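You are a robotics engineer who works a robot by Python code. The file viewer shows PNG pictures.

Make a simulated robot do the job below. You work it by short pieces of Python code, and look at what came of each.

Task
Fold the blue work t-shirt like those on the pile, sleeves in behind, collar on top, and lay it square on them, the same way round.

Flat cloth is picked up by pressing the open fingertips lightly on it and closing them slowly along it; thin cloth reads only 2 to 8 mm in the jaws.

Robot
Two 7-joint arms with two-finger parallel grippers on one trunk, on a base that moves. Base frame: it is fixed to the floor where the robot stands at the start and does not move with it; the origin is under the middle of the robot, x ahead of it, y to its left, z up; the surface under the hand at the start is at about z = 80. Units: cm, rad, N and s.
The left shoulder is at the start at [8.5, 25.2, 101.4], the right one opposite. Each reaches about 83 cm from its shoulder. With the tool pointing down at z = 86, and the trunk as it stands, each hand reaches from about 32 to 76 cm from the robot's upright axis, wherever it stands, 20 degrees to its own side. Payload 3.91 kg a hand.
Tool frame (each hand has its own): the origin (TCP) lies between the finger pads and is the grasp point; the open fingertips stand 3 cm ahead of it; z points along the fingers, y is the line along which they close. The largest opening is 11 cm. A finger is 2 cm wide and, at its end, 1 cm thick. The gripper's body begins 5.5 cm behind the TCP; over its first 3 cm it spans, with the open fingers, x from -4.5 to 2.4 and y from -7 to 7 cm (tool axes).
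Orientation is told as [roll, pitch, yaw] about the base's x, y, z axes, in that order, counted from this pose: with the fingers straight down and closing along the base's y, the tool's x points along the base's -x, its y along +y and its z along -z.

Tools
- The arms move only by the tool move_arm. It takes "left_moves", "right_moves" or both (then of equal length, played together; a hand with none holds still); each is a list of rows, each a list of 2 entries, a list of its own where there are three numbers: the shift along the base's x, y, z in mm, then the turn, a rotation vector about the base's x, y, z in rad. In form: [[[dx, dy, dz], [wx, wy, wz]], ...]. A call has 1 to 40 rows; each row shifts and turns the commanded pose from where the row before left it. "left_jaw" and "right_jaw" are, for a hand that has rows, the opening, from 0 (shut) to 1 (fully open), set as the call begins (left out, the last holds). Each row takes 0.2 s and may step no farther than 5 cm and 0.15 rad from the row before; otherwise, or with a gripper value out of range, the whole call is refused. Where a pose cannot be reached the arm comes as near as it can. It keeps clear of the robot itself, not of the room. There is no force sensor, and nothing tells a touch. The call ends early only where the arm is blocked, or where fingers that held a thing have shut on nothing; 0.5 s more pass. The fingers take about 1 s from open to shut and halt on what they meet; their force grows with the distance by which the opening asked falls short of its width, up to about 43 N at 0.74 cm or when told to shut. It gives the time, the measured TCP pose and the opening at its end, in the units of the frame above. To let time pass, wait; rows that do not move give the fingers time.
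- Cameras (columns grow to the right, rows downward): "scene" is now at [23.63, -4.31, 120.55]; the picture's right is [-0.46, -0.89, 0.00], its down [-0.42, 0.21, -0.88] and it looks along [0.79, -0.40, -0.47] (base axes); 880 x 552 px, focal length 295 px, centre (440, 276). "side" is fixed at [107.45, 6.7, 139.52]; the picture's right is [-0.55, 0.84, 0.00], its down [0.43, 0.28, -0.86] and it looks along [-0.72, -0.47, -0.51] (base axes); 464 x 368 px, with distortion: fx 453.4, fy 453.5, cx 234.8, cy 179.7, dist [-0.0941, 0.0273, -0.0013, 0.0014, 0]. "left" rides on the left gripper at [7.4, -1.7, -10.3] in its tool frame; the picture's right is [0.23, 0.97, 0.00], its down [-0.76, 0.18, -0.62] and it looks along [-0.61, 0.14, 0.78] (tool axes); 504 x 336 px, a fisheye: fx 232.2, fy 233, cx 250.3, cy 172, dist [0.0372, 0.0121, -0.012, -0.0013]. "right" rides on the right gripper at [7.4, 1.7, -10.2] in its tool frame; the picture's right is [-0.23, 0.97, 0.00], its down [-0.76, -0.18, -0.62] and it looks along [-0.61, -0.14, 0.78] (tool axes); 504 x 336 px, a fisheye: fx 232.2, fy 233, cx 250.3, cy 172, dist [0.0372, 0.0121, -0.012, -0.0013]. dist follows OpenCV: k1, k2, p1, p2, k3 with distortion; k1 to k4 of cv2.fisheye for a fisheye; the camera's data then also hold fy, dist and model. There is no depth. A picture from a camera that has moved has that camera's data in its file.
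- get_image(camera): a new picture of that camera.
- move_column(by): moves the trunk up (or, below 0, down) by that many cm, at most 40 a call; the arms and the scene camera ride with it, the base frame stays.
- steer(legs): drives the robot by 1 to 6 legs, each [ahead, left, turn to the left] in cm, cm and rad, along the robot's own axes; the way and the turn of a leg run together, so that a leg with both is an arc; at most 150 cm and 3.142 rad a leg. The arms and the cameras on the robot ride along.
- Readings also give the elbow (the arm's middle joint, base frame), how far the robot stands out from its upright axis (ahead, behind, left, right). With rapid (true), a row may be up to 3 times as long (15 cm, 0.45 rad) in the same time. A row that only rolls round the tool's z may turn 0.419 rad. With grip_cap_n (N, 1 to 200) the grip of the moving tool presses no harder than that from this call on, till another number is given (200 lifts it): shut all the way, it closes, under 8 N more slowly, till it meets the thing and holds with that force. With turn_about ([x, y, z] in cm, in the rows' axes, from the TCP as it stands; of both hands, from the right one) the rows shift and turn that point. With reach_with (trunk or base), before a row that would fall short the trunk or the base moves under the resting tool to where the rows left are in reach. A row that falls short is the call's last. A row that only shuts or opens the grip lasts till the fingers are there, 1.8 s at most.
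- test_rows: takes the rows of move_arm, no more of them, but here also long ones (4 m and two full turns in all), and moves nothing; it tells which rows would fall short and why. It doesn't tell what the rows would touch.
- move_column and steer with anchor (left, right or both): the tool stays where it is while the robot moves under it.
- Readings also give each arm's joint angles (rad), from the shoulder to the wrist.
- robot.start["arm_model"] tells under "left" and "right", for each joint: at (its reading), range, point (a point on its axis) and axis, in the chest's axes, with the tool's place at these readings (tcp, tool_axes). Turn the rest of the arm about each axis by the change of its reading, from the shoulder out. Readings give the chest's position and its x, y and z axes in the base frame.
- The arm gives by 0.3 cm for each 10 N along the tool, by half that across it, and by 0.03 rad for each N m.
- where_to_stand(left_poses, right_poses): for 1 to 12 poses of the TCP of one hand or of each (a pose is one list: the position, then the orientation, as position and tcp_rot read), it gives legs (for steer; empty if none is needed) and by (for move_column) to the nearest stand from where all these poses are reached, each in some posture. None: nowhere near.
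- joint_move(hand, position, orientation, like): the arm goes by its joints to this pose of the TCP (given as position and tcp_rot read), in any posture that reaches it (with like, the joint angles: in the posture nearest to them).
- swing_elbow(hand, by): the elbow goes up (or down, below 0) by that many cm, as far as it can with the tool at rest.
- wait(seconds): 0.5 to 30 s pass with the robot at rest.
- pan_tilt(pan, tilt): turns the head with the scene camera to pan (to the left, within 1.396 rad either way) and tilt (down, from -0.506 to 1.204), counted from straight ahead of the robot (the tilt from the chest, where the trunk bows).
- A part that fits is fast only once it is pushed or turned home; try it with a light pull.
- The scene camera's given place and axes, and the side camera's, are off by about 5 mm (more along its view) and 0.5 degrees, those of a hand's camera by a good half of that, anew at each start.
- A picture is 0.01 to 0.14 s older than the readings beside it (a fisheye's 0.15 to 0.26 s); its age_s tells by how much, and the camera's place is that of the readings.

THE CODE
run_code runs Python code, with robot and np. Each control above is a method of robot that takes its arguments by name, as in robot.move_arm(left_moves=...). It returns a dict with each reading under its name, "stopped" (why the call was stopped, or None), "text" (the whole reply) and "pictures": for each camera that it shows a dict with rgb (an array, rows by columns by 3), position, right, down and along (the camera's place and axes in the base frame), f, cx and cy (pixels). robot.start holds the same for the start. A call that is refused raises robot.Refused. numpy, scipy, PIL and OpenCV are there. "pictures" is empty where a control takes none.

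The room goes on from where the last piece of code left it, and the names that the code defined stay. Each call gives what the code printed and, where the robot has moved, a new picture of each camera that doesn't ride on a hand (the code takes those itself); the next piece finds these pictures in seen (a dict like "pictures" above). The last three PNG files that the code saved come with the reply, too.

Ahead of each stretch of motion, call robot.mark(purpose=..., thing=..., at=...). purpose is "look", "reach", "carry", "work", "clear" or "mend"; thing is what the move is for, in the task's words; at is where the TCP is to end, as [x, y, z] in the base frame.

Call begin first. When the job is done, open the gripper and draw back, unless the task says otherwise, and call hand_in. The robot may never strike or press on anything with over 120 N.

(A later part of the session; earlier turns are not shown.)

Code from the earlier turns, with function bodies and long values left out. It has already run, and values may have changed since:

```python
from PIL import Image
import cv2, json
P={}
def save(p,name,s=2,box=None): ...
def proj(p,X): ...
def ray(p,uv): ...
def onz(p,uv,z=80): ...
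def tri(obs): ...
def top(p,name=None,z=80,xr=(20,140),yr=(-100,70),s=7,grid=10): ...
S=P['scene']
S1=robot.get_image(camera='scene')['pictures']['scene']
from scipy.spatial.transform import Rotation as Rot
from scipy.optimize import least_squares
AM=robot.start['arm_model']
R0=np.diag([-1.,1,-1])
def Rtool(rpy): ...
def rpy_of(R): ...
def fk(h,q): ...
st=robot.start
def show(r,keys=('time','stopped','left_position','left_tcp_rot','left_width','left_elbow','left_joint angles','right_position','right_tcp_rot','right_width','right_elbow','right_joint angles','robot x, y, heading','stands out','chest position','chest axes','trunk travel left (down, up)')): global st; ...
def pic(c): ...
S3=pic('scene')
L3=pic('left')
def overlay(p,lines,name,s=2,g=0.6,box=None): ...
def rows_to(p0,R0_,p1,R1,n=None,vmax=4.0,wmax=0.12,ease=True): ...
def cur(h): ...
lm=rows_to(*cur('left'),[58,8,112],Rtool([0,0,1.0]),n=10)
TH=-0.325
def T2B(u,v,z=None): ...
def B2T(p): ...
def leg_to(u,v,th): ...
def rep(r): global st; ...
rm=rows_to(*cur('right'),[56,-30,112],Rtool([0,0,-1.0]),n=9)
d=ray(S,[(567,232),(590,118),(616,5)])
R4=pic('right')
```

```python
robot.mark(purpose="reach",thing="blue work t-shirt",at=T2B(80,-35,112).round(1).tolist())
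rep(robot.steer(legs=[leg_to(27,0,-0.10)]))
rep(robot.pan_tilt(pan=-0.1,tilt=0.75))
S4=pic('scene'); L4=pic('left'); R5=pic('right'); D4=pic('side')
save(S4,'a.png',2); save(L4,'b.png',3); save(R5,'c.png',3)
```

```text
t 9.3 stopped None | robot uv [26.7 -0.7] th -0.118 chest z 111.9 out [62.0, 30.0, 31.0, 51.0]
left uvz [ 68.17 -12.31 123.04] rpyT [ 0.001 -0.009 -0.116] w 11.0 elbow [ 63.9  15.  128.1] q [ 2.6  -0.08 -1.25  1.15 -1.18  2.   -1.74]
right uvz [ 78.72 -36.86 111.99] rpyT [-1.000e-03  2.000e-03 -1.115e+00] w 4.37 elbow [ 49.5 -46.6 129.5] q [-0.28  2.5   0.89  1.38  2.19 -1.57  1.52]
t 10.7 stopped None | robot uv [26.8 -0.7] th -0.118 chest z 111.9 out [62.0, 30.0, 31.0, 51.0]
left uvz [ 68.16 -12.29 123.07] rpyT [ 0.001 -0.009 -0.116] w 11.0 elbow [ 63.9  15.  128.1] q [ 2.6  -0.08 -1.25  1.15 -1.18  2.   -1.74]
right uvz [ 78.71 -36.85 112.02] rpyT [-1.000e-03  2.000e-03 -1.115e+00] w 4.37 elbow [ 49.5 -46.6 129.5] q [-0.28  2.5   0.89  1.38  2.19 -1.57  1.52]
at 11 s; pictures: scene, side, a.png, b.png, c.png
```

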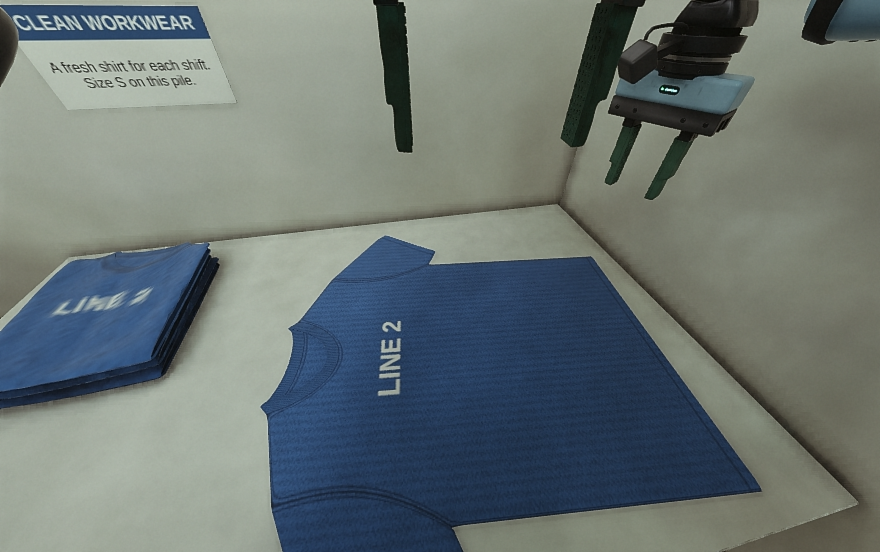

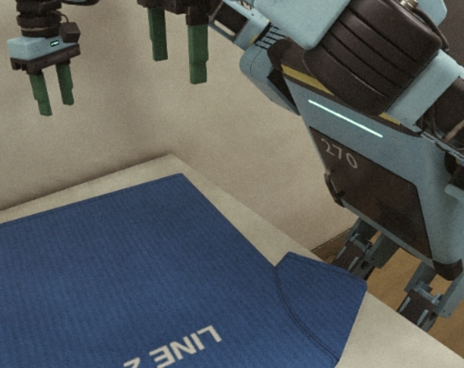

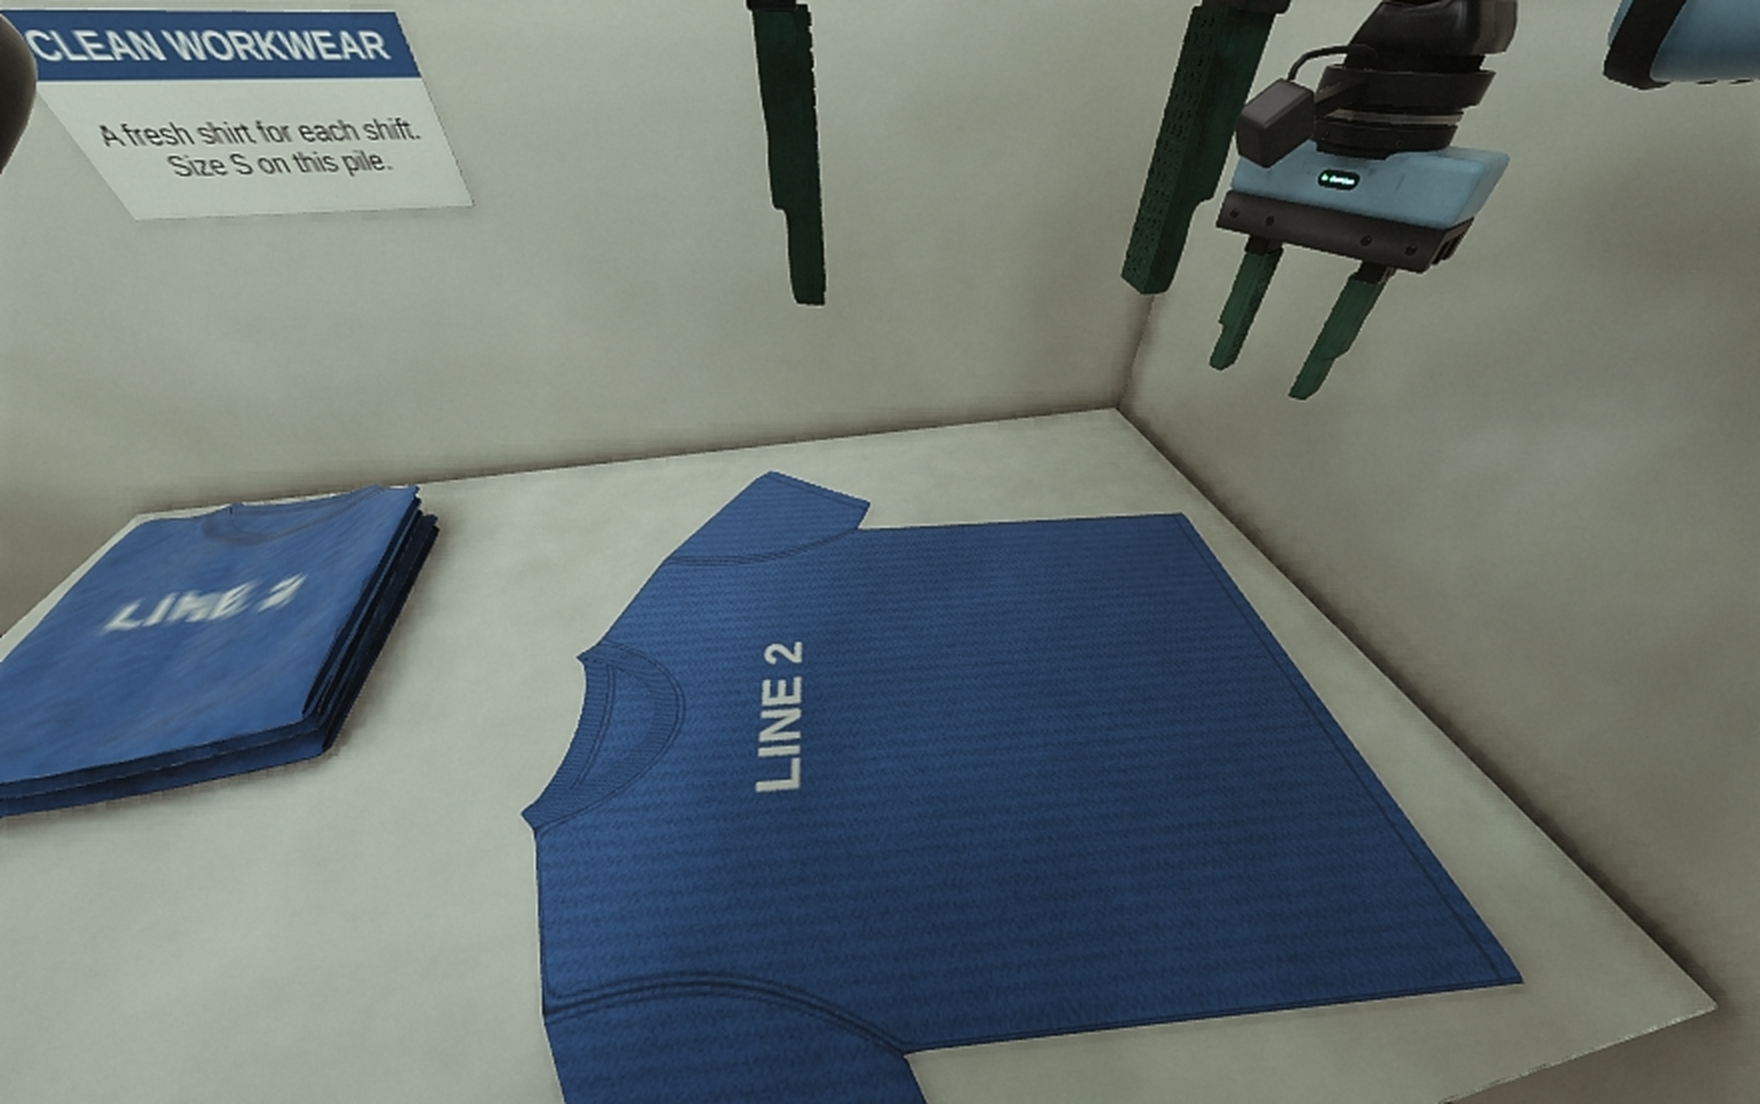

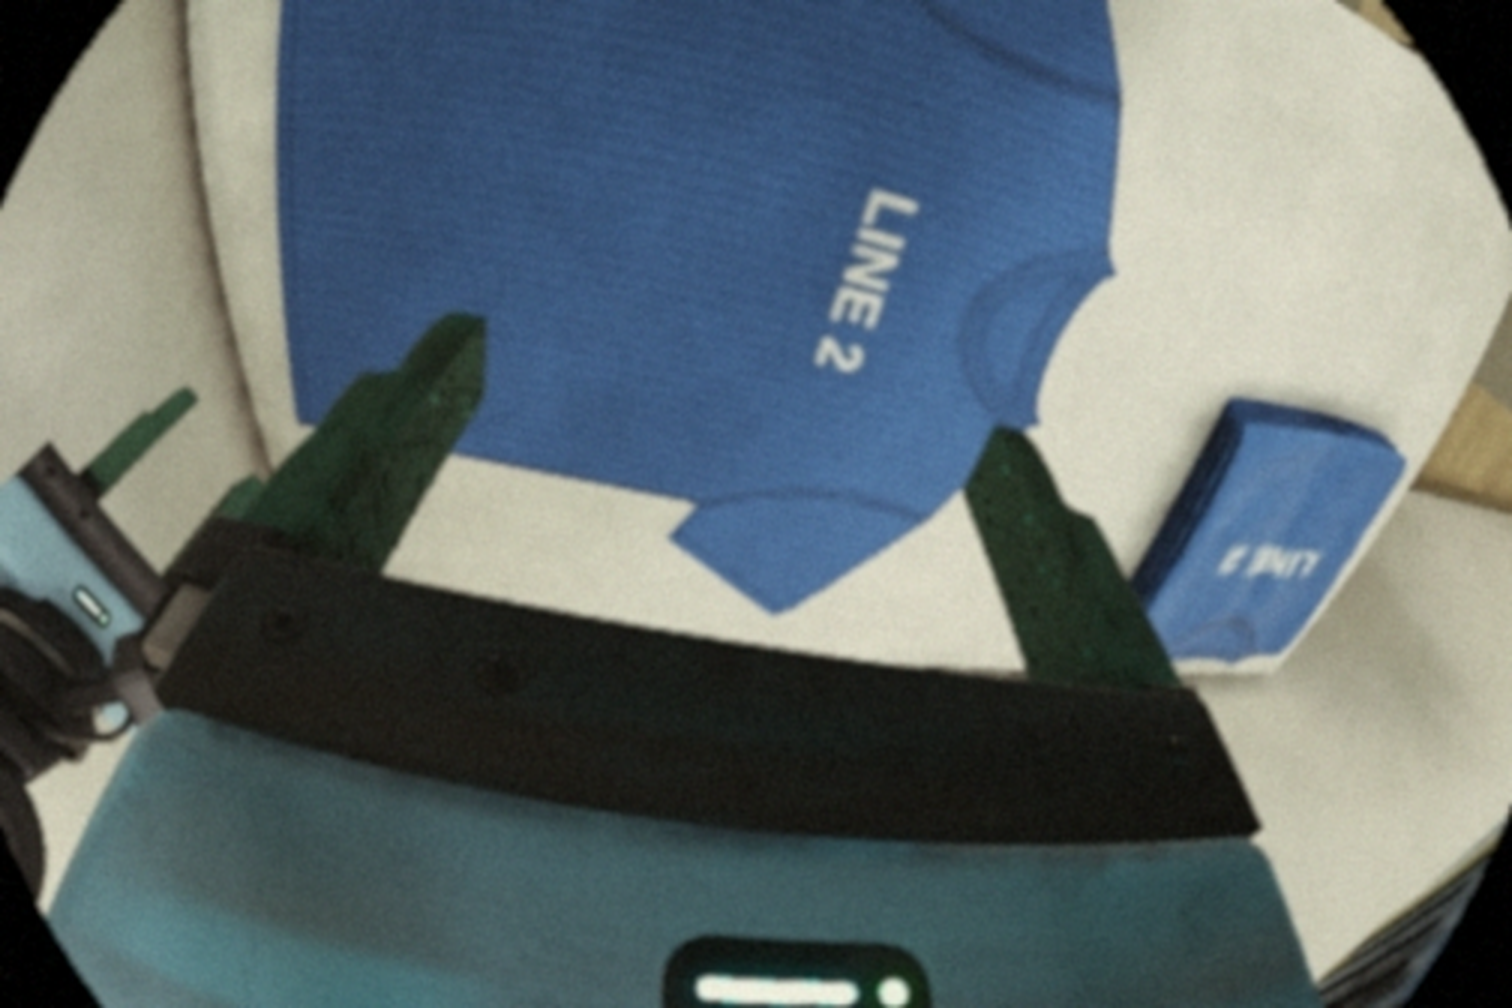

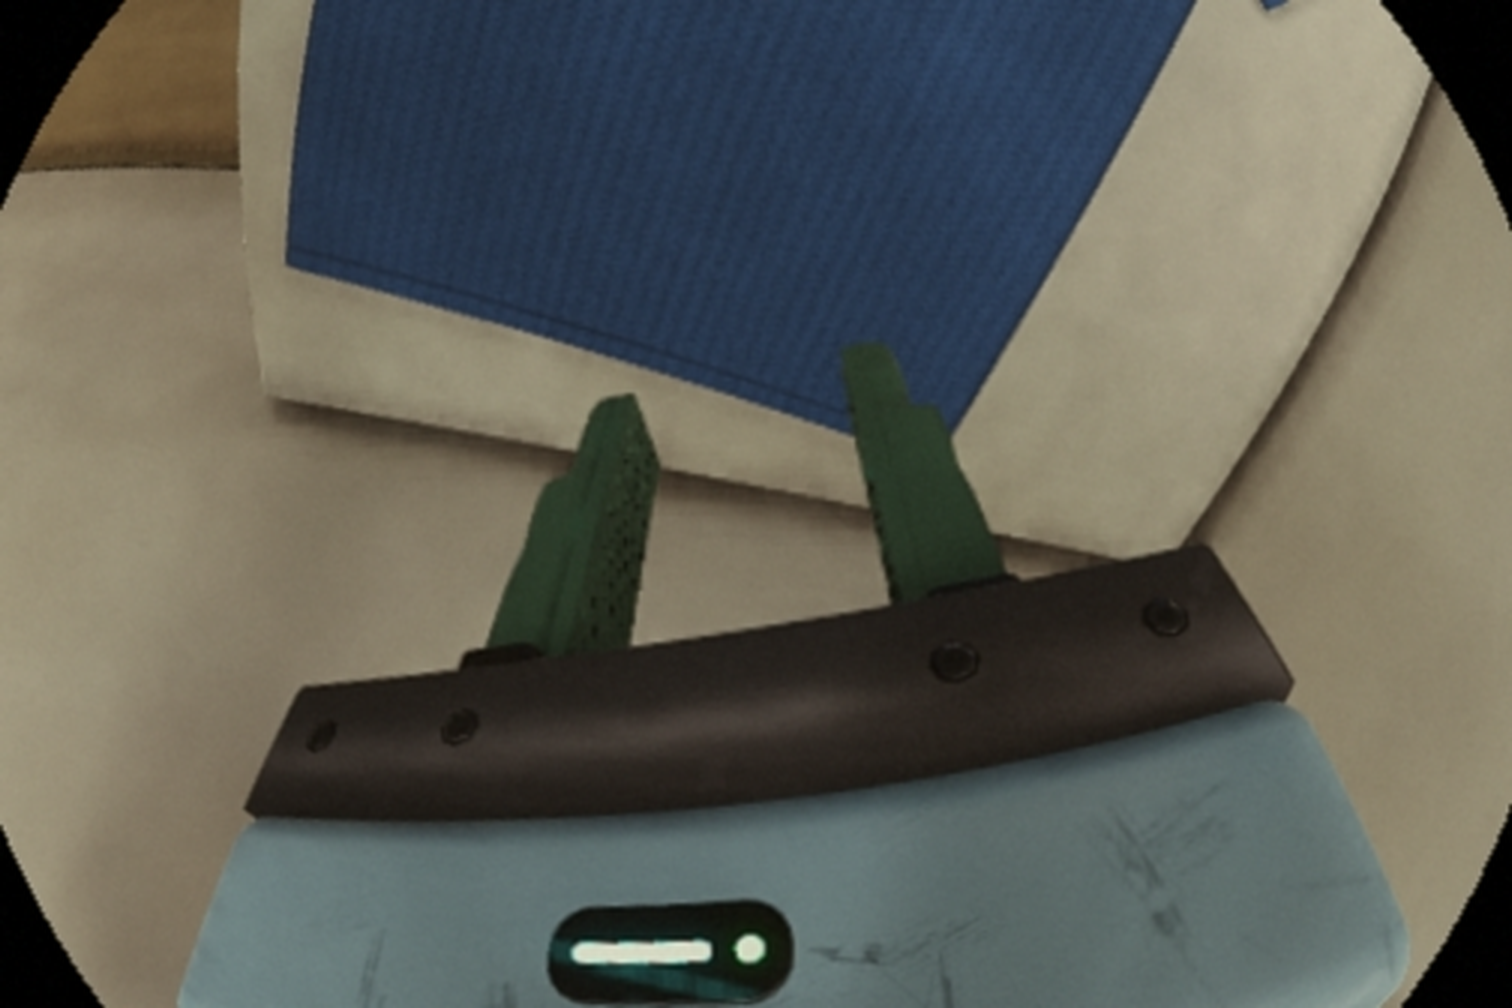

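```python
def sc(d,s): return {k:(v[0]/s,v[1]/s) for k,v in d.items()}
views=[
('scene',S,dict(nn=(324.5,341.75),nf=(345,300.5),sn=(334.25,397),an=(477.75,415.75),af=(456.25,270),slf=(461.25,262.25),hf=(593.5,269.75),hn=(743.5,412.5),Lc=(433.75,340.75),sln=(495.5,444.5),tNR=(834.5,427),tFR=(566,238.5))),
('scene',S1,dict(nn=(637.5,365),nf=(677,335.75),sn=(631.75,427.5),Lc=(819.5,472.75),tNL=(353.5,294),tFL=(537.5,228.8),pNRb=(575,304.5),pNR=(582.3,289.7),pFR=(632,251.3),pFL=(548,228))),
('scene',S3,sc(dict(nn=(1269,736),nf=(1349,682),sn=(1243,843),Lc=(1553,941),tNL=(761,580),tFL=(1107,447),pNRb=(1163,613),pNR=(1179,588),pFR=(1285,508),pFL=(1126,451)),2)),
('scene',S4,sc(dict(nn=(521,814),nf=(577,656),sn=(545,1018),an=(904,1053),af=(858,529),slf=(870,502),stf=(771,471),hf=(1184,513),hn=(1523,982),Lc=(801,791),tNR=(1717,1006),tFR=(1116,407),tFL=(137,514),pNRb=(326,755),pNR=(303,721),pFR=(417,486)),2)),
('side',P['side'],dict(tNR=(171.3,153.7),hn=(182.3,173.3),an=(274.7,266.3),sln=(288.7,251.7),sn=(338.3,361.7),Lc=(212.3,325.7))),
('right',P['right'],dict(hn=(186,44),tNR=(127,24.5),an=(389.5,98.5),sln=(392,75.5),sn=(443,138.5),nn=(429.5,181))),
('right',R4,sc(dict(hn=(326,457),tNR=(266,518),an=(657,16),nf=(1310,153),Lc=(949,156),af=(1101,524),stf=(1254,539)),3) if False else sc(dict(hn=(326,457),tNR=(266,518),an=(657,16),nf=(1310,153),Lc=(949,156),af=(1101,524),stf=(1254,539)),3)),
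('right',R5,sc(dict(hn=(286,264),tNR=(265,396),slf=(1267,10)),3)),
('left',P['left'],dict(an=(158,66),sln=(160.5,40.5),sn=(238,144),nn=(224,190),tNL=(425,198))),
('left',L3,sc(dict(an=(521,171),sln=(529,102),sn=(721,368),nn=(683,498),nf=(599,587),hf=(51,366),tNL=(1236,535),tFR=(40,505)),3)),
('left',L4,sc(dict(sn=(1122,104),nn=(1116,274),nf=(1040,427),af=(697,501),slf=(669,539),stf=(775,616),hf=(298,421),Lc=(872,187)),3)),
]
names=sorted({k for v in views for k in v[2]}); cams=['scene','side','left','right']
def corr(p,c):
    M=np.array([p['right'],p['down'],p['along']]).T
    M2=M@Rot.from_rotvec(c[:3]).as_matrix(); q=dict(p)
    q['right'],q['down'],q['along']=M2.T; q['position']=p['position']+M@c[3:6]; return q
X0=[]
for n in names:
    o=[(v[1],v[2][n]) for v in views if n in v[2]]
    X0.append(onz(o[0][0],o[0][1],85 if n in('pNR','pFR','pFL') else 80))
X0=np.array(X0)
def unpack(x):
    c=x[:24].reshape(4,6); e=x[24:24+6*len(views)].reshape(-1,6); z0=x[24+6*len(views)]; X=x[25+6*len(views):].reshape(-1,3); return c,e,z0,X
def res(x):
    c,e,z0,X=unpack(x); out=[]
    for i,(cn,p,o) in enumerate(views):
        q=corr(p,c[cams.index(cn)]+e[i])
        for n,uv in o.items(): out+=list((proj(q,X[names.index(n)])-uv)/(1.5 if n[0]=='p' else 0.6))
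        out+=list(e[i,:3]/(0.004 if cn in('left','right') else 0.0015))+list(e[i,3:]/(0.25 if cn in('left','right') else 0.08))
    for j,cn in enumerate(cams):
        k=1 if j<2 else 0.6
        out+=list(c[j,:3]/(0.007*k))+list(c[j,3:]/(np.array([.4,.4,.8])*k))
    for n,Xi in zip(names,X):
        if n[0]=='t': out.append((Xi[2]-z0)/0.05)
        elif n[0]!='p': out.append((Xi[2]-z0-0.25)/0.1)
    return np.array(out)
x0=np.concatenate([np.zeros(24+6*len(views)),[80],X0.ravel()])
sol=least_squares(res,x0,loss='soft_l1'); c,e,z0,X=unpack(sol.x)
print('z0',z0,'rms',np.sqrt(np.mean(sol.fun**2))); print(c.round(4))
PT={n:B2T(Xi) for n,Xi in zip(names,X)}
for n in names: print(n,PT[n].round(2))
CAL={cn:c[j].copy() for j,cn in enumerate(cams)}
for i,(cn,p,o) in enumerate(views):
    q=corr(p,c[cams.index(cn)]+e[i]); print(cn,e[i].round(3),{n:np.round(np.linalg.norm(proj(q,X[names.index(n)])-uv),1) for n,uv in o.items()})
```

```text
z0 80.01043846917453 rms 0.6111933468291604
[[ 4.700e-03  4.000e-03 -5.600e-03 -4.767e-01  1.928e-01  6.776e-01]
 [-5.700e-03 -5.000e-04  3.400e-03 -1.108e-01 -6.040e-02  2.212e-01]
 [ 1.600e-03  3.000e-04 -3.600e-03  4.647e-01  4.350e-02  8.120e-02]
 [ 7.000e-04 -2.700e-03  1.400e-03  2.008e-01  7.260e-02 -4.960e-01]]
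Lc [71.03 -2.21 80.33]
af [102.4  -13.15  80.26]
an [53.03 -6.41 80.28]
hf [ 96.71 -54.5   80.27]
hn [ 47.64 -47.61  80.27]
nf [89.35 17.78 80.2 ]
nn [73.88 19.77 80.24]
pFL [114.33  64.89  85.42]
pFR [115.23  37.63  85.45]
pNR [83.19 36.33 84.97]
pNRb [82.64 36.85 80.77]
slf [107.38 -15.68  80.28]
sln [48.14 -7.78 80.4 ]
sn [59.92 15.66 80.08]
stf [117.45  -3.58  80.27]
tFL [124.81  75.18  80.01]
tFR [124.13 -60.45  80.01]
tNL [44.64 75.77 80.02]
tNR [ 43.8  -59.07  79.99]
scene [ 0.    -0.    -0.001  0.    -0.002  0.014] {'nn': np.float64(0.3), 'nf': np.float64(0.1), 'sn': np.float64(0.4), 'an': np.float64(0.9), 'af': np.float64(0.3), 'slf': np.float64(0.1), 'hf': np.float64(0.2), 'hn': np.float64(0.1), 'Lc': np.float64(0.3), 'sln': np.float64(0.3), 'tNR': np.float64(0.4), 'tFR': np.float64(1.1)}
scene [-0.     0.     0.    -0.002  0.022 -0.012] {'nn': np.float64(0.7), 'nf': np.float64(0.4), 'sn': np.float64(0.8), 'Lc': np.float64(1.2), 'tNL': np.float64(0.5), 'tFL': np.float64(0.0), 'pNRb': np.float64(0.7), 'pNR': np.float64(0.4), 'pFR': np.float64(0.3), 'pFL': np.float64(0.1)}
scene [ 0.    -0.    -0.    -0.008  0.002 -0.026] {'nn': np.float64(0.2), 'nf': np.float64(0.4), 'sn': np.float64(1.3), 'Lc': np.float64(0.1), 'tNL': np.float64(0.4), 'tFL': np.float64(0.4), 'pNRb': np.float64(1.0), 'pNR': np.float64(0.6), 'pFR': np.float64(0.3), 'pFL': np.float64(0.1)}
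scene [ 0.     0.001  0.    -0.003 -0.015  0.031] {'nn': np.float64(0.3), 'nf': np.float64(0.4), 'sn': np.float64(1.4), 'an': np.float64(0.5), 'af': np.float64(0.4), 'slf': np.float64(0.3), 'stf': np.float64(0.7), 'hf': np.float64(0.4), 'hn': np.float64(0.2), 'Lc': np.float64(0.5), 'tNR': np.float64(0.1), 'tFR': np.float64(0.6), 'tFL': np.float64(0.2), 'pNRb': np.float64(0.7), 'pNR': np.float64(0.4), 'pFR': np.float64(0.2)}
side [-0.    -0.     0.    -0.004 -0.002  0.002] {'tNR': np.float64(0.4), 'hn': np.float64(0.2), 'an': np.float64(0.3), 'sln': np.float64(0.5), 'sn': np.float64(0.5), 'Lc': np.float64(0.5)}
right [-0.     0.007  0.001  0.186 -0.05  -0.006] {'hn': np.float64(0.5), 'tNR': np.float64(0.5), 'an': np.float64(0.2), 'sln': np.float64(0.1), 'sn': np.float64(0.6), 'nn': np.float64(0.2)}
right [ 0.001 -0.006 -0.001  0.093 -0.017  0.04 ] {'hn': np.float64(0.1), 'tNR': np.float64(0.4), 'an': np.float64(0.7), 'nf': np.float64(0.4), 'Lc': np.float64(0.4), 'af': np.float64(0.2), 'stf': np.float64(0.6)}
right [-0.    -0.002  0.002 -0.072  0.173 -0.148] {'hn': np.float64(0.4), 'tNR': np.float64(0.4), 'slf': np.float64(0.2)}
left [ 0.001  0.    -0.001  0.105 -0.003  0.092] {'an': np.float64(0.9), 'sln': np.float64(0.1), 'sn': np.float64(1.3), 'nn': np.float64(0.8), 'tNL': np.float64(0.7)}
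left [ 0.001  0.     0.     0.093 -0.002  0.028] {'an': np.float64(1.2), 'sln': np.float64(0.5), 'sn': np.float64(0.5), 'nn': np.float64(0.7), 'nf': np.float64(0.7), 'hf': np.float64(0.5), 'tNL': np.float64(0.9), 'tFR': np.float64(0.8)}
left [-0.    -0.    -0.002  0.048  0.053 -0.1  ] {'sn': np.float64(1.0), 'nn': np.float64(0.2), 'nf': np.float64(1.0), 'af': np.float64(0.4), 'slf': np.float64(0.1), 'stf': np.float64(0.5), 'hf': np.float64(0.2), 'Lc': np.float64(1.1)}
at 11 s; pictures: none, as the robot has not moved
```

```python
from scipy.spatial.transform import Slerp
RTB=Rot.from_euler('z',TH).as_matrix()
def ori(yaw,pitch=0,psi=0):
    # table frame: fingers lean by pitch toward direction psi; yaw is the hand's turn when vertical
    return (Rot.from_euler('z',psi)*Rot.from_euler('y',-pitch)*Rot.from_euler('z',yaw-psi)).as_matrix()@R0
CMD={}
def sync(hs=('left','right')):
    for h in hs: CMD[h]=(B2T(st[h+'_position']),RTB.T@Rtool(st[h+'_tcp_rot']))
def plan(paths,v=3.5,w=0.12,ease=True,start=None,smooth=0):
    # paths: {hand:[(pos,R),...]} equal count; returns rows dict and end poses
    start=start or CMD
    W={h:[start[h]]+[(np.array(p,float),R) for p,R in ws] for h,ws in paths.items()}
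    m=len(next(iter(W.values())))-1
    dur=np.array([max(1e-3,max(max(np.linalg.norm(W[h][i+1][0]-W[h][i][0])/v,Rot.from_matrix(W[h][i+1][1]@W[h][i][1].T).magnitude()/w) for h in W)) for i in range(m)])
    T=np.concatenate([[0],np.cumsum(dur)]); 
    n=int(np.ceil(T[-1]-1e-6))+(2 if ease and T[-1]>2 else 0); n=max(n,1)
    wt=np.ones(n)
    if ease and T[-1]>2: wt[0]=wt[-1]=0.35; wt[1]=wt[-2]=0.75
    ts=np.concatenate([[0],np.cumsum(wt)]); ts=ts/ts[-1]*T[-1]; ts[-1]=T[-1]
    rows={};ends={}
    for h in W:
        ps=np.array([[np.interp(t,T,[q[0][k] for q in W[h]]) for k in range(3)] for t in ts])
        for _ in range(smooth): ps[1:-1]=0.25*ps[:-2]+0.5*ps[1:-1]+0.25*ps[2:]
        Rs=Slerp(T,Rot.from_matrix([q[1] for q in W[h]]))(ts)
        rows[h]=[[(RTB@(ps[i+1]-ps[i])*10).tolist(),(RTB@(Rs[i+1]*Rs[i].inv()).as_rotvec()).tolist()] for i in range(n)]
        ends[h]=W[h][-1]
    return rows,ends
def test(paths,**k):
    k.setdefault('v',14); k.setdefault('w',0.5); k.setdefault('ease',False)
    rows,_=plan(paths,**k); r=robot.test_rows(**{h+'_moves':x for h,x in rows.items()}); print(len(next(iter(rows.values()))),'rows:',r['text']); return r
def go(paths,jaw=None,extra={},quiet=False,**k):
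    rows,ends=plan(paths,**k); a={h+'_moves':x for h,x in rows.items()}
    for h,j in (jaw or {}).items(): a[h+'_jaw']=j
    r=robot.move_arm(**a,**extra); CMD.update(ends)
    global st
    st=r
    if not quiet: rep(r)
    for h in rows:
        d=B2T(r[h+'_position'])-CMD[h][0]
        print('  ',h,'meas-cmd',d.round(2),'w',r[h+'_width'])
    if r['stopped'] or 'short' in r['text']: print('!!',r['stopped'],r['text'][-400:])
    return r
def mark(purpose,thing,uvz): robot.mark(purpose=purpose,thing=thing,at=T2B(*uvz).round(1).tolist())
def cpic(c): return corr(pic(c),CAL[c])
def topT(p,name=None,z=80.3,ur=(40,125),vr=(-62,78),s=8,grid=10,marks=(),g=0.8):
    us=ur[1]-(np.arange(int((ur[1]-ur[0])*s))+.5)/s; vs=vr[1]-(np.arange(int((vr[1]-vr[0])*s))+.5)/s
    U,V=np.meshgrid(us,vs,indexing='ij'); Xb=np.stack([U,V,np.full_like(U,z)],-1)@RTB.T
    uv=(proj(p,Xb)-0.5).astype(np.float32)
    im=cv2.remap((255*(p['rgb']/255.)**g).astype(np.uint8),uv[...,0],uv[...,1],cv2.INTER_CUBIC).copy()
    if grid:
        ov=im.copy()
        for x in range(int(np.ceil(ur[0]/grid)*grid),int(ur[1]),grid):
            r=int((ur[1]-x)*s); cv2.line(ov,(0,r),(im.shape[1],r),(255,255,0),1)
            for I in(im,ov): cv2.putText(I,str(x),(2,r-2),0,0.45,(255,0,0),1)
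        for y in range(int(np.ceil(vr[0]/grid)*grid),int(vr[1]),grid):
            cc=int((vr[1]-y)*s); cv2.line(ov,(cc,0),(cc,im.shape[0]),(255,255,0),1)
            for I in(im,ov): cv2.putText(I,str(y),(cc+2,12),0,0.45,(255,0,0),1)
        im=cv2.addWeighted(im,0.75,ov,0.25,0)
    for m in marks: cv2.drawMarker(im,(int((vr[1]-m[1])*s),int((ur[1]-m[0])*s)),(255,0,0),0,12,1)
    if name: Image.fromarray(im).save(name)
    return im
sync()
hm=(PT['hn']+PT['hf'])[:2]/2; nm=(PT['nn']+PT['nf'])[:2]/2
A=(nm-hm)/np.linalg.norm(nm-hm); Bv=np.array([A[1],-A[0]]); ang=np.arctan2(Bv[1],Bv[0])
for n in names:
    if n[0] not in 'pt': print(n,round((PT[n][:2]-hm)@Bv,1),round((PT[n][:2]-hm)@A,1))
gL=hm+13.8*Bv+64.4*A; gR=hm+13.8*Bv+2.6*A; print(gL,gR,ang)
H=np.pi/2
topT(corr(S4,CAL['scene']),'a.png',marks=[gL,gR])
half=np.linalg.norm(gL-gR)/2
def pair(u,v,z,th,pitch,half=half):
    l=np.array([-np.sin(th),np.cos(th)])
    return ((np.r_[np.array([u,v])+half*l,z],ori(th+H,pitch,th)),(np.r_[np.array([u,v])-half*l,z],ori(th-H,pitch,th)))
gm=(gL+gR)/2
seq=[pair(*gm,90,ang,0),pair(*gm,83,ang,0),pair(gm[0]+1,gm[1]+3,100,ang,0.2),pair(96,-12,120,ang/2,0.6),pair(104,-8,136,0,1.1),pair(80,-6,110,0,0.9),pair(56,-6,85,0,0.7)]
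test({'left':[s[0] for s in seq],'right':[s[1] for s in seq]})
```

```text
Lc -7.7 48.3
af 24.9 41.6
an -25.0 41.7
hf 24.8 -0.1
hn -24.8 0.1
nf 7.8 70.5
nn -7.8 70.4
slf 30.1 39.8
sln -29.6 39.7
sn -21.1 64.5
stf 38.5 53.1
[94.47948937 10.91619076] [ 86.20098247 -50.32681964] -0.13436031854972882
14 rows: left hand would fall short: row 12, 13, 14 (row 12: joint 4 at its end (1 is at the shoulder); short by 2.3 cm and 0.017 rad; no clear posture reaches the last pose from here; it does with the base -14.1 cm ahead and 14.1 to the left; with reach_with the robot looks for a place from which the rows are in reach)
right hand would fall short: row 8, 9, 10, 13, 14 (row 8: joint 2 at its end (1 is at the shoulder); short by 10.3 cm and 0.244 rad; the last pose is in reach with the trunk moved by 10.0 cm; with reach_with the robot looks for a place from which the rows are in reach)
at 11 s; pictures: scene, side, a.png
```

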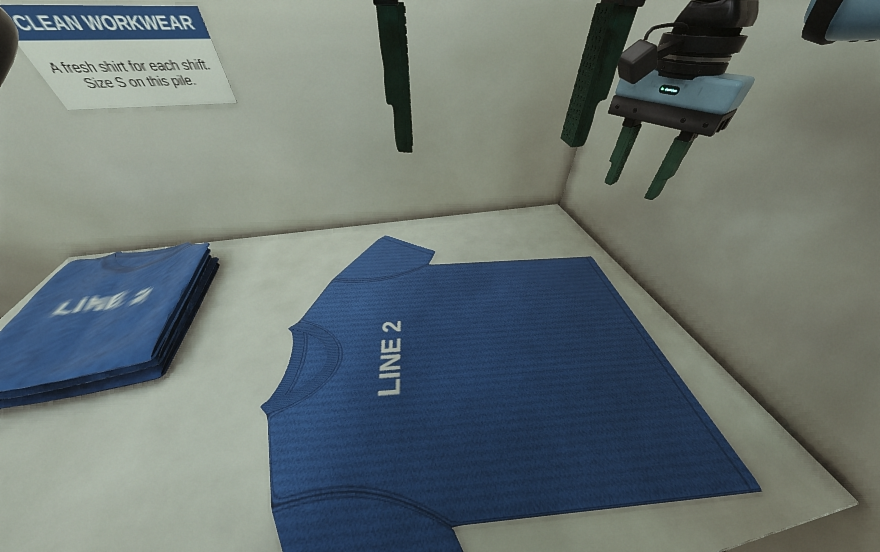

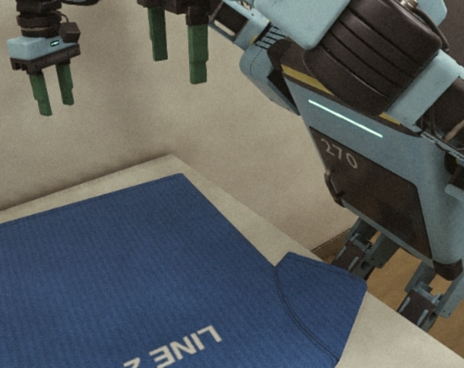

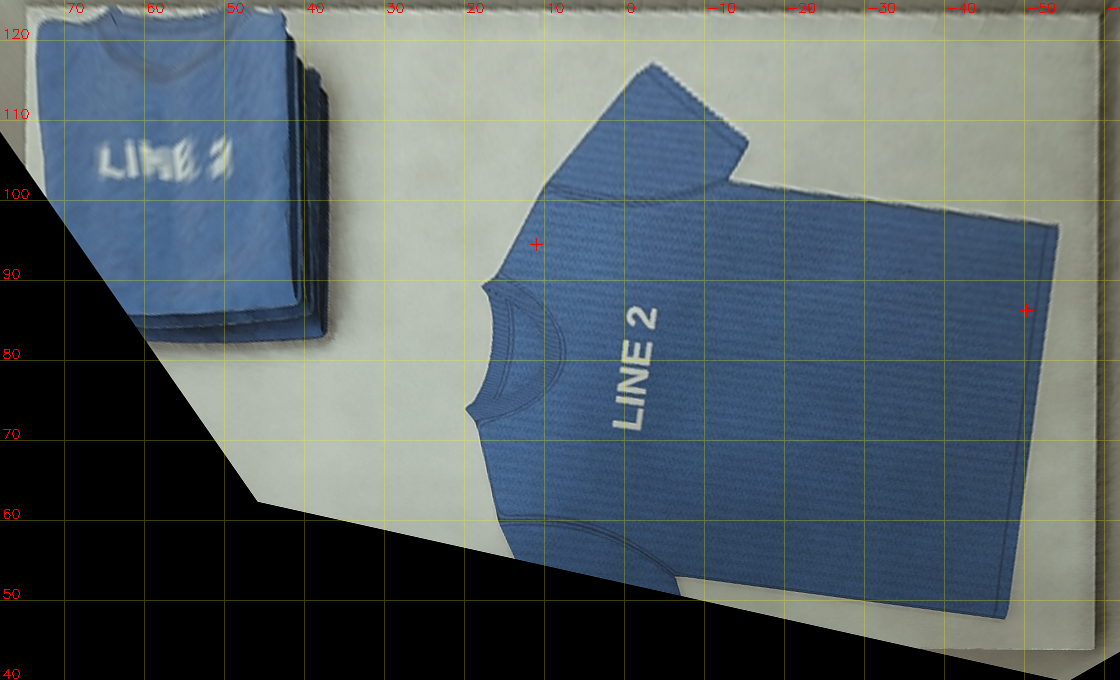

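```python
def chest_at(u,v,th,cz=None):
    # chest pose in table frame for a stance; interpolate the bow from the two known heights
    cz=cz or st['chest position'][2]
    bow=np.interp(cz,[93,102.55,111.94,126],[0.70,0.6106,0.5073,0.33]); cx=np.interp(cz,[93,102.55,111.94,126],[8.3,6.88,5.2,2.3])
    Rz=Rot.from_euler('z',th).as_matrix()
    return np.array([u,v,0])+Rz@[cx,0,cz], Rz@Rot.from_euler('y',bow).as_matrix()
def chest_now(): return B2T(st['chest position']), RTB.T@np.array(st['chest axes']).T
def fkT(h,q,ch):
    p,R,pts,ax=fk(h,q); return ch[0]+ch[1]@p, ch[1]@R, ch[0]+pts@ch[1].T
def swivel(h,pts):
    s,e,w=pts[1],pts[3],pts[5]; n=(w-s)/np.linalg.norm(w-s)
    dn=np.array([0,0,-1.])-n*(-n[2]); dn/=np.linalg.norm(dn); out=np.cross(n,dn)*(1 if h=='left' else -1)
    d=e-s; return np.arctan2(d@out,d@dn)
def ik(h,pose,ch,sw=0.6,q0=None,ws=3):
    lo,hi=np.array(AM[h]['range']).T
    best=None
    seeds=[q0] if q0 is not None else [[1.6,0.3,-0.5,0.9,a,b,c] for a in(-1,1) for b in(-1.3,1.3) for c in(-1.5,1.5)]
    for s in seeds:
        def f(q):
            p,R,pts=fkT(h,q,ch)
            return np.r_[(p-pose[0])*3,Rot.from_matrix(R@pose[1].T).as_rotvec()*60,(swivel(h,pts)-sw)*ws,0.05*(q-(lo+hi)/2)]
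        r=least_squares(f,np.clip(s,lo+0.03,hi-0.03),bounds=(lo+0.02,hi-0.02),max_nfev=60)
        if best is None or r.cost<best.cost: best=r
    p,R,pts=fkT(h,best.x,ch)
    return best.x,np.linalg.norm(p-pose[0]),Rot.from_matrix(R@pose[1].T).magnitude(),pts
ch=chest_at(31,10,0)
hv=pair(*gm,90,ang,0)
for h,ps in zip(('left','right'),hv):
  for b in(-1.3,1.3):
    for a in (-1.5,0,1.5):
        q,e1,e2,pts=ik(h,ps,ch,q0=[1.6,0.3,-0.5,0.9,a,b,0]); print(h,q.round(2),round(e1,2),round(e2,3),pts[3].round(1),round(swivel(h,pts),2))
print(st['left_joint angles'],st['right_joint angles'])
```

```text
left [ 1.74 -0.18 -0.7   0.77  0.63 -1.87  2.08] 0.0 0.0 [ 69.3  27.4 102.3] 0.6
left [ 1.74 -0.18 -0.7   0.77  0.63 -1.87  2.08] 0.0 0.0 [ 69.3  27.4 102.3] 0.6
left [ 1.74 -0.18 -0.7   0.77  0.63 -1.87  2.08] 0.0 0.0 [ 69.3  27.4 102.3] 0.6
left [ 1.74 -0.18 -0.7   0.77 -2.51  1.87 -1.07] 0.0 0.0 [ 69.3  27.4 102.3] 0.6
left [ 1.74 -0.18 -0.7   0.77 -2.51  1.87 -1.07] 0.0 0.0 [ 69.3  27.4 102.3] 0.6
left [ 1.49 -0.38 -0.12  1.03  2.84  1.99 -1.45] 4.57 0.178 [65.2 22.5 96.4] -0.1
right [ 1.58  0.41  0.61  0.93 -0.4  -1.99  0.9 ] 0.24 0.004 [ 65.4 -30.1  98.9] -0.36
right [ 1.48  0.81 -0.2   0.95  0.65 -1.94  1.37] 0.0 0.0 [ 59.  -38.8 100.1] 0.6
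right [ 1.48  0.81 -0.2   0.95  0.65 -1.94  1.37] 0.0 0.0 [ 59.  -38.8 100.1] 0.6
right [ 1.48  0.81 -0.2   0.95 -2.49  1.94 -1.77] 0.0 0.0 [ 59.  -38.8 100.1] 0.6
right [ 1.48  0.81 -0.2   0.95 -2.49  1.94 -1.77] 0.0 0.0 [ 59.  -38.8 100.1] 0.6
right [ 1.58  0.41  0.61  0.93  2.75  1.99 -2.25] 0.24 0.004 [ 65.4 -30.1  98.9] -0.36
[2.595, -0.08, -1.246, 1.147, -1.183, 2.005, -1.74] [-0.278, 2.503, 0.89, 1.379, 2.19, -1.566, 1.517]
at 11 s; pictures: none, as the robot has not moved
```

```python
mark("reach","blue work t-shirt",[*gL,92])
rep(robot.steer(legs=[leg_to(31.5,10.5,0.0)])); sync()
hv=pair(*gm,91,ang,0)
test({'left':[hv[0]]})
ch=chest_now()
tR=(np.array([86,-25,103.]),ori(-1.3))
q1,e1,e2,pts=ik('right',tR,ch,sw=0.6,q0=[1.48,0.81,-0.2,0.95,0.65,-1.94,1.37]); print(q1.round(2),e1,e2)
q0=np.array(st['right_joint angles'])
for t in np.linspace(0,1,11):
    p,R,pts=fkT('right',q0+(q1-q0)*t,ch); print(round(t,1),'tcp',p.round(0),'elb',pts[3].round(0),'wr',pts[5].round(0))
```

```text
t 13.0 stopped None | robot uv [31.5 10.5] th -0.006 chest z 111.9 out [62.0, 30.0, 31.0, 51.0]
left uvz [ 74.07   3.64 123.06] rpyT [ 0.002 -0.009 -0.   ] w 11.0 elbow [ 66.7  30.2 128.1] q [ 2.6  -0.08 -1.25  1.15 -1.18  2.   -1.74]
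right uvz [ 87.4  -19.56 112.04] rpyT [-0.002  0.001 -0.998] w 4.37 elbow [ 59.5 -32.6 129.5] q [-0.28  2.5   0.89  1.38  2.19 -1.57  1.52]
3 rows: every row is in reach
[ 1.96  0.89 -1.06  1.55  1.48 -1.99  1.92] 0.011460479901571813 0.0019610921036562717
0.0 tcp [ 87. -20. 112.] elb [ 60. -33. 129.] wr [ 87. -20. 131.]
0.1 tcp [ 84. -31. 116.] elb [ 53. -37. 130.] wr [ 83. -30. 135.]
0.2 tcp [ 79. -41. 117.] elb [ 47. -41. 129.] wr [ 78. -39. 136.]
0.3 tcp [ 74. -47. 115.] elb [ 43. -44. 126.] wr [ 73. -47. 134.]
0.4 tcp [ 71. -51. 110.] elb [ 40. -46. 121.] wr [ 69. -52. 129.]
0.5 tcp [ 70. -51. 105.] elb [ 40. -48. 116.] wr [ 69. -54. 124.]
0.6 tcp [ 72. -49. 100.] elb [ 42. -48. 111.] wr [ 71. -53. 119.]
0.7 tcp [ 75. -44.  98.] elb [ 46. -47. 107.] wr [ 75. -50. 116.]
0.8 tcp [ 79. -38.  97.] elb [ 51. -45. 106.] wr [ 80. -43. 116.]
0.9 tcp [ 83. -32.  99.] elb [ 56. -42. 107.] wr [ 84. -35. 118.]
1.0 tcp [ 86. -25. 103.] elb [ 61. -39. 110.] wr [ 86. -25. 122.]
at 13 s; pictures: scene, side
```

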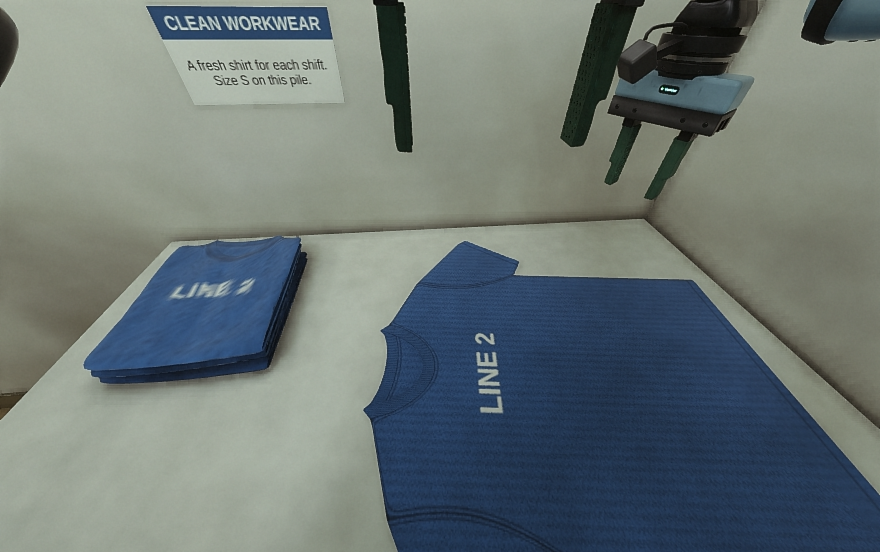

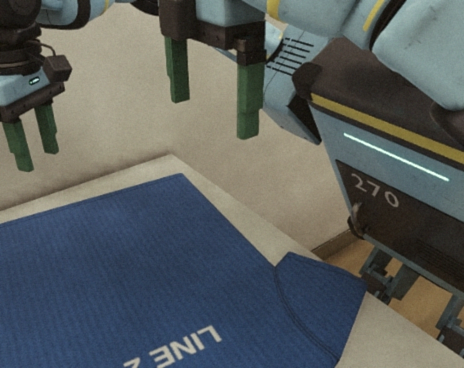

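```python
def segd(p,a,b):
    t=np.clip((p-a)@(b-a)/((b-a)@(b-a)),0,1); return np.linalg.norm(p-a-t*(b-a))
for tgt,sw,pit in [([76,-32,98],0.9,0),([72,-30,98],1.0,0),([74,-25,98],1.0,0),([70,-35,97],1.0,0),([78,-30,100],0.8,0.3),([76,-28,102],0.6,0.5)]:
    tR=(np.array(tgt,float),ori(-1.3,pit))
    q1,e1,e2,pts=ik('right',tR,ch,sw=sw,q0=[1.48,0.81,-0.2,0.95,0.65,-1.94,1.37])
    tr=[fkT('right',q0+(q1-q0)*t,ch) for t in np.linspace(0,1,21)]
    print(tgt,q1.round(2),round(e1,2),'min v tcp',round(min(t[0][1] for t in tr),1),'wr',round(min(t[2][5][1] for t in tr),1),'minz',round(min(t[0][2] for t in tr),1),'dev',round(max(segd(t[0],tr[0][0],tr[-1][0]) for t in tr),1))
mark("reach","blue work t-shirt",[*gL,91])
go({'left':[hv[0]]},jaw={'left':0.55},v=4,w=0.14)
L5=cpic('left'); topT(L5,'a.png',marks=[gL],ur=(75,115),vr=(-10,35),s=20,grid=5)
```

```text
[76, -32, 98] [ 1.45  1.2  -0.6   1.91  1.48 -1.99  1.88] 0.0 min v tcp -46.9 wr -46.8 minz 97.7 dev 19.4
[72, -30, 98] [ 1.31  1.25 -0.47  2.09  1.55 -1.99  2.  ] 0.0 min v tcp -43.5 wr -42.9 minz 98.0 dev 17.7
[74, -25, 98] [ 1.53  1.13 -0.71  2.08  1.54 -1.99  2.14] 0.0 min v tcp -44.3 wr -44.5 minz 97.3 dev 22.2
[70, -35, 97] [ 0.87  1.31 -0.03  2.07  1.51 -1.99  1.83] 0.0 min v tcp -42.5 wr -41.3 minz 97.0 dev 13.4
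[78, -30, 100] [ 1.2   1.05 -0.21  2.07  1.23 -1.99  1.88] 0.0 min v tcp -45.4 wr -43.8 minz 99.2 dev 18.3
[76, -28, 102] [ 1.06  0.98  0.01  2.27  1.14 -1.99  1.92] 0.0 min v tcp -42.7 wr -40.4 minz 100.9 dev 16.2
t 16.0 stopped None | robot uv [31.5 10.5] th -0.006 chest z 111.85 out [69.0, 30.0, 31.0, 51.0]
left uvz [94.47 10.89 90.95] rpyT [0.002 0.002 1.438] w 6.02 elbow [ 71.6  31.4 112.8] q [ 2.16 -0.04 -1.81  0.81 -1.34  1.46 -0.88]
right uvz [ 87.42 -19.51 112.05] rpyT [-0.002  0.    -0.998] w 4.37 elbow [ 59.5 -32.6 129.4] q [-0.28  2.5   0.89  1.38  2.19 -1.57  1.52]
["left joints allow a turn about the tool's z of: [2.094, -3.84]"]
   left meas-cmd [-0.01 -0.02 -0.05] w 6.02
at 16 s; pictures: scene, side, a.png
```

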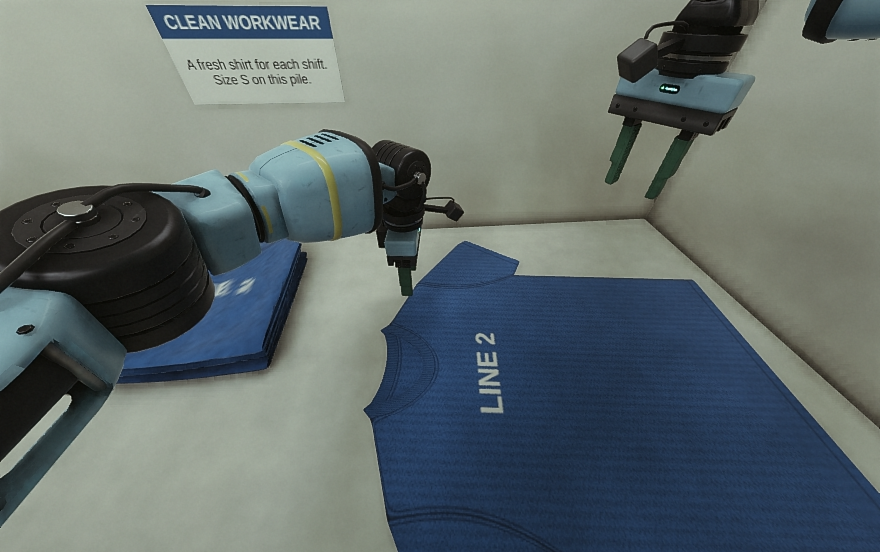

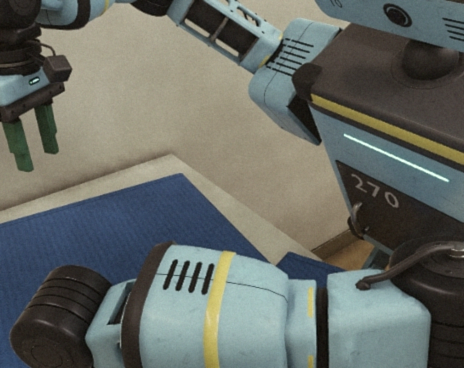

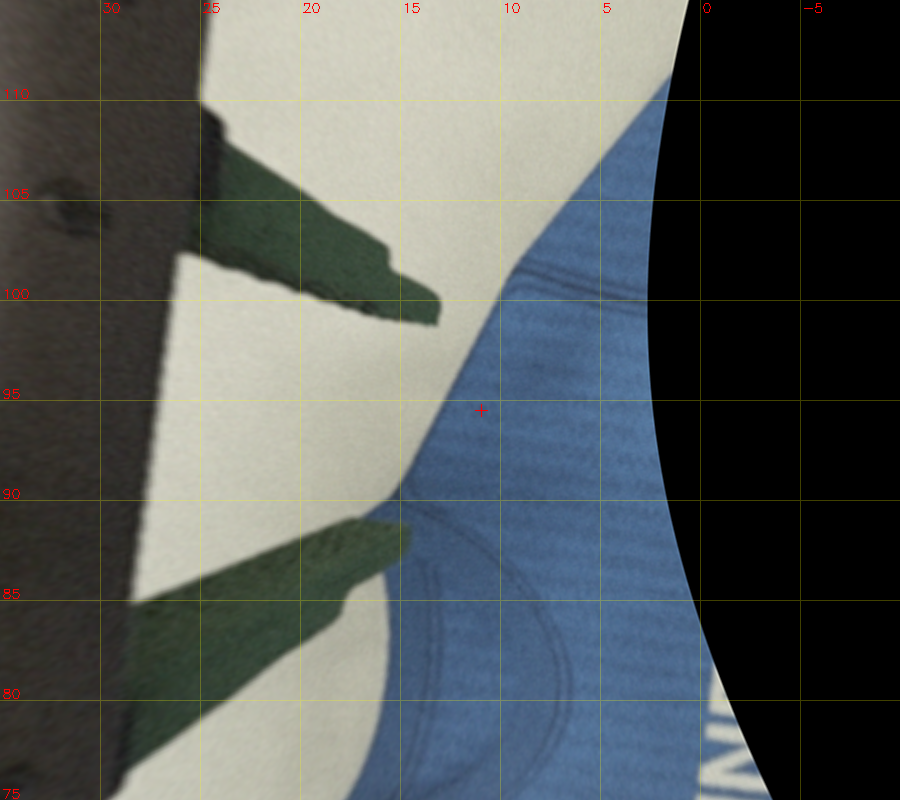

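```python
tR=(np.array([72,-33,97.]),ori(-1.5))
q1,e1,e2,pts=ik('right',tR,chest_now(),sw=1.1,q0=[1.48,0.81,-0.2,0.95,0.65,-1.94,1.37]); print(q1.round(2),e1,e2,pts[3])
tr=[fkT('right',q0+(q1-q0)*t,ch) for t in np.linspace(0,1,21)]
print(min(t[0][1] for t in tr),min(t[2][5][1] for t in tr),max(segd(t[0],tr[0][0],tr[-1][0]) for t in tr))
mark("reach","blue work t-shirt",[*gR,91])
r=robot.joint_move(hand='right',position=T2B(*tR[0]).tolist(),orientation=rpy_of(RTB@tR[1]).tolist(),like=q1.tolist()); rep(r); sync(['right'])
```

```text
[ 1.13  1.27 -0.29  2.04  1.5  -1.99  2.09] 0.0009724362167880892 0.00019131107612057593 [ 46.8673306  -46.11194053 103.77511678]
-43.91873221092692 -42.9883360858044 16.049793841553843
t 19.6 stopped None | robot uv [31.5 10.5] th -0.006 chest z 111.89 out [69.0, 30.0, 31.0, 64.0]
left uvz [94.44 10.9  91.01] rpyT [0.    0.002 1.437] w 6.02 elbow [ 71.6  31.5 112.8] q [ 2.15 -0.04 -1.8   0.81 -1.35  1.46 -0.88]
right uvz [ 71.99 -32.93  96.97] rpyT [ 0.002  0.    -1.497] w 4.37 elbow [ 46.8 -46.2 103.9] q [ 1.12  1.27 -0.3   2.04  1.5  -1.98  2.09]
at 20 s; pictures: scene, side
```

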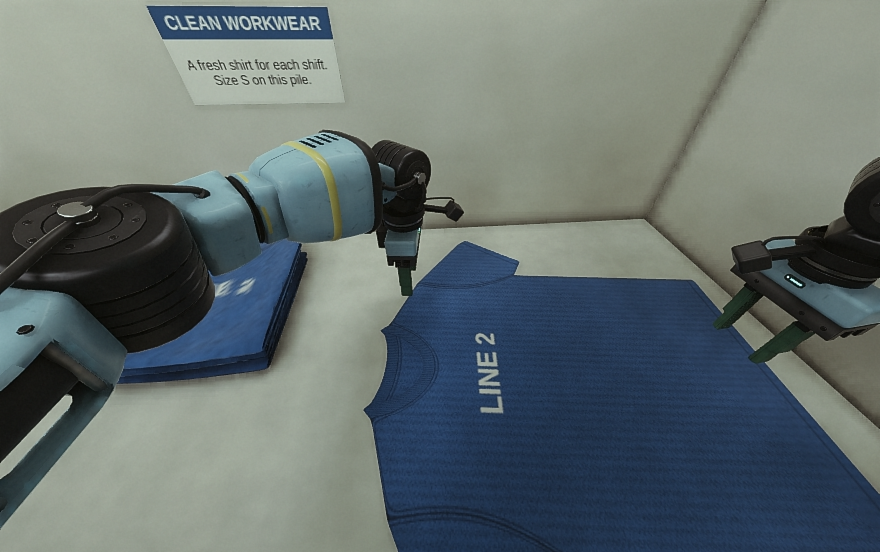

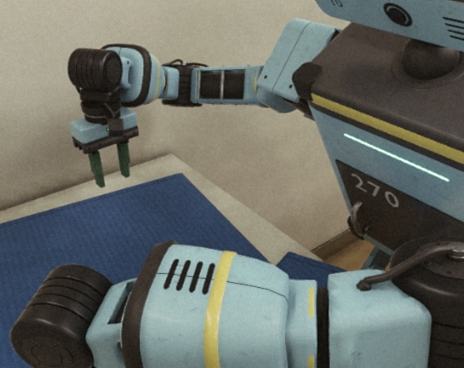

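```python
gL=hm+13.8*Bv+63.2*A; gR=hm+13.8*Bv+2.6*A
mark("reach","blue work t-shirt",[*gR,83])
go({'left':[(np.r_[gL,88],ori(ang+H)),(np.r_[gL,86],ori(ang+H))],'right':[(np.r_[83,-45,91],ori(ang-H)),(np.r_[gR,86],ori(ang-H))]},jaw={'right':0.55},v=3.5,smooth=1)
a=topT(cpic('left'),marks=[gL],ur=(80,110),vr=(0,25),s=24,grid=5); b=topT(cpic('right'),marks=[gR],ur=(71,101),vr=(-62,-37),s=24,grid=5)
Image.fromarray(np.hstack([a,b])).save('a.png')
```

```text
t 22.1 stopped None | robot uv [31.5 10.5] th -0.006 chest z 111.93 out [69.0, 30.0, 31.0, 66.0]
left uvz [94.31  9.76 86.02] rpyT [0.    0.002 1.437] w 6.02 elbow [ 71.4  29.9 109.9] q [ 2.07 -0.09 -1.83  0.74 -1.39  1.39 -0.89]
right uvz [ 86.16 -50.42  86.03] rpyT [-0.003  0.002 -1.708] w 6.08 elbow [ 56.9 -41.  102.3] q [ 1.53  0.97 -0.68  0.92  1.07 -1.71  1.48]
["left joints allow a turn about the tool's z of: [2.094, -3.84]", "right joints allow a turn about the tool's z of: [1.571, -4.538]"]
   left meas-cmd [-0.01  0.04  0.02] w 6.02
   right meas-cmd [-0.04 -0.09  0.03] w 6.08
at 22 s; pictures: scene, side, a.png
```

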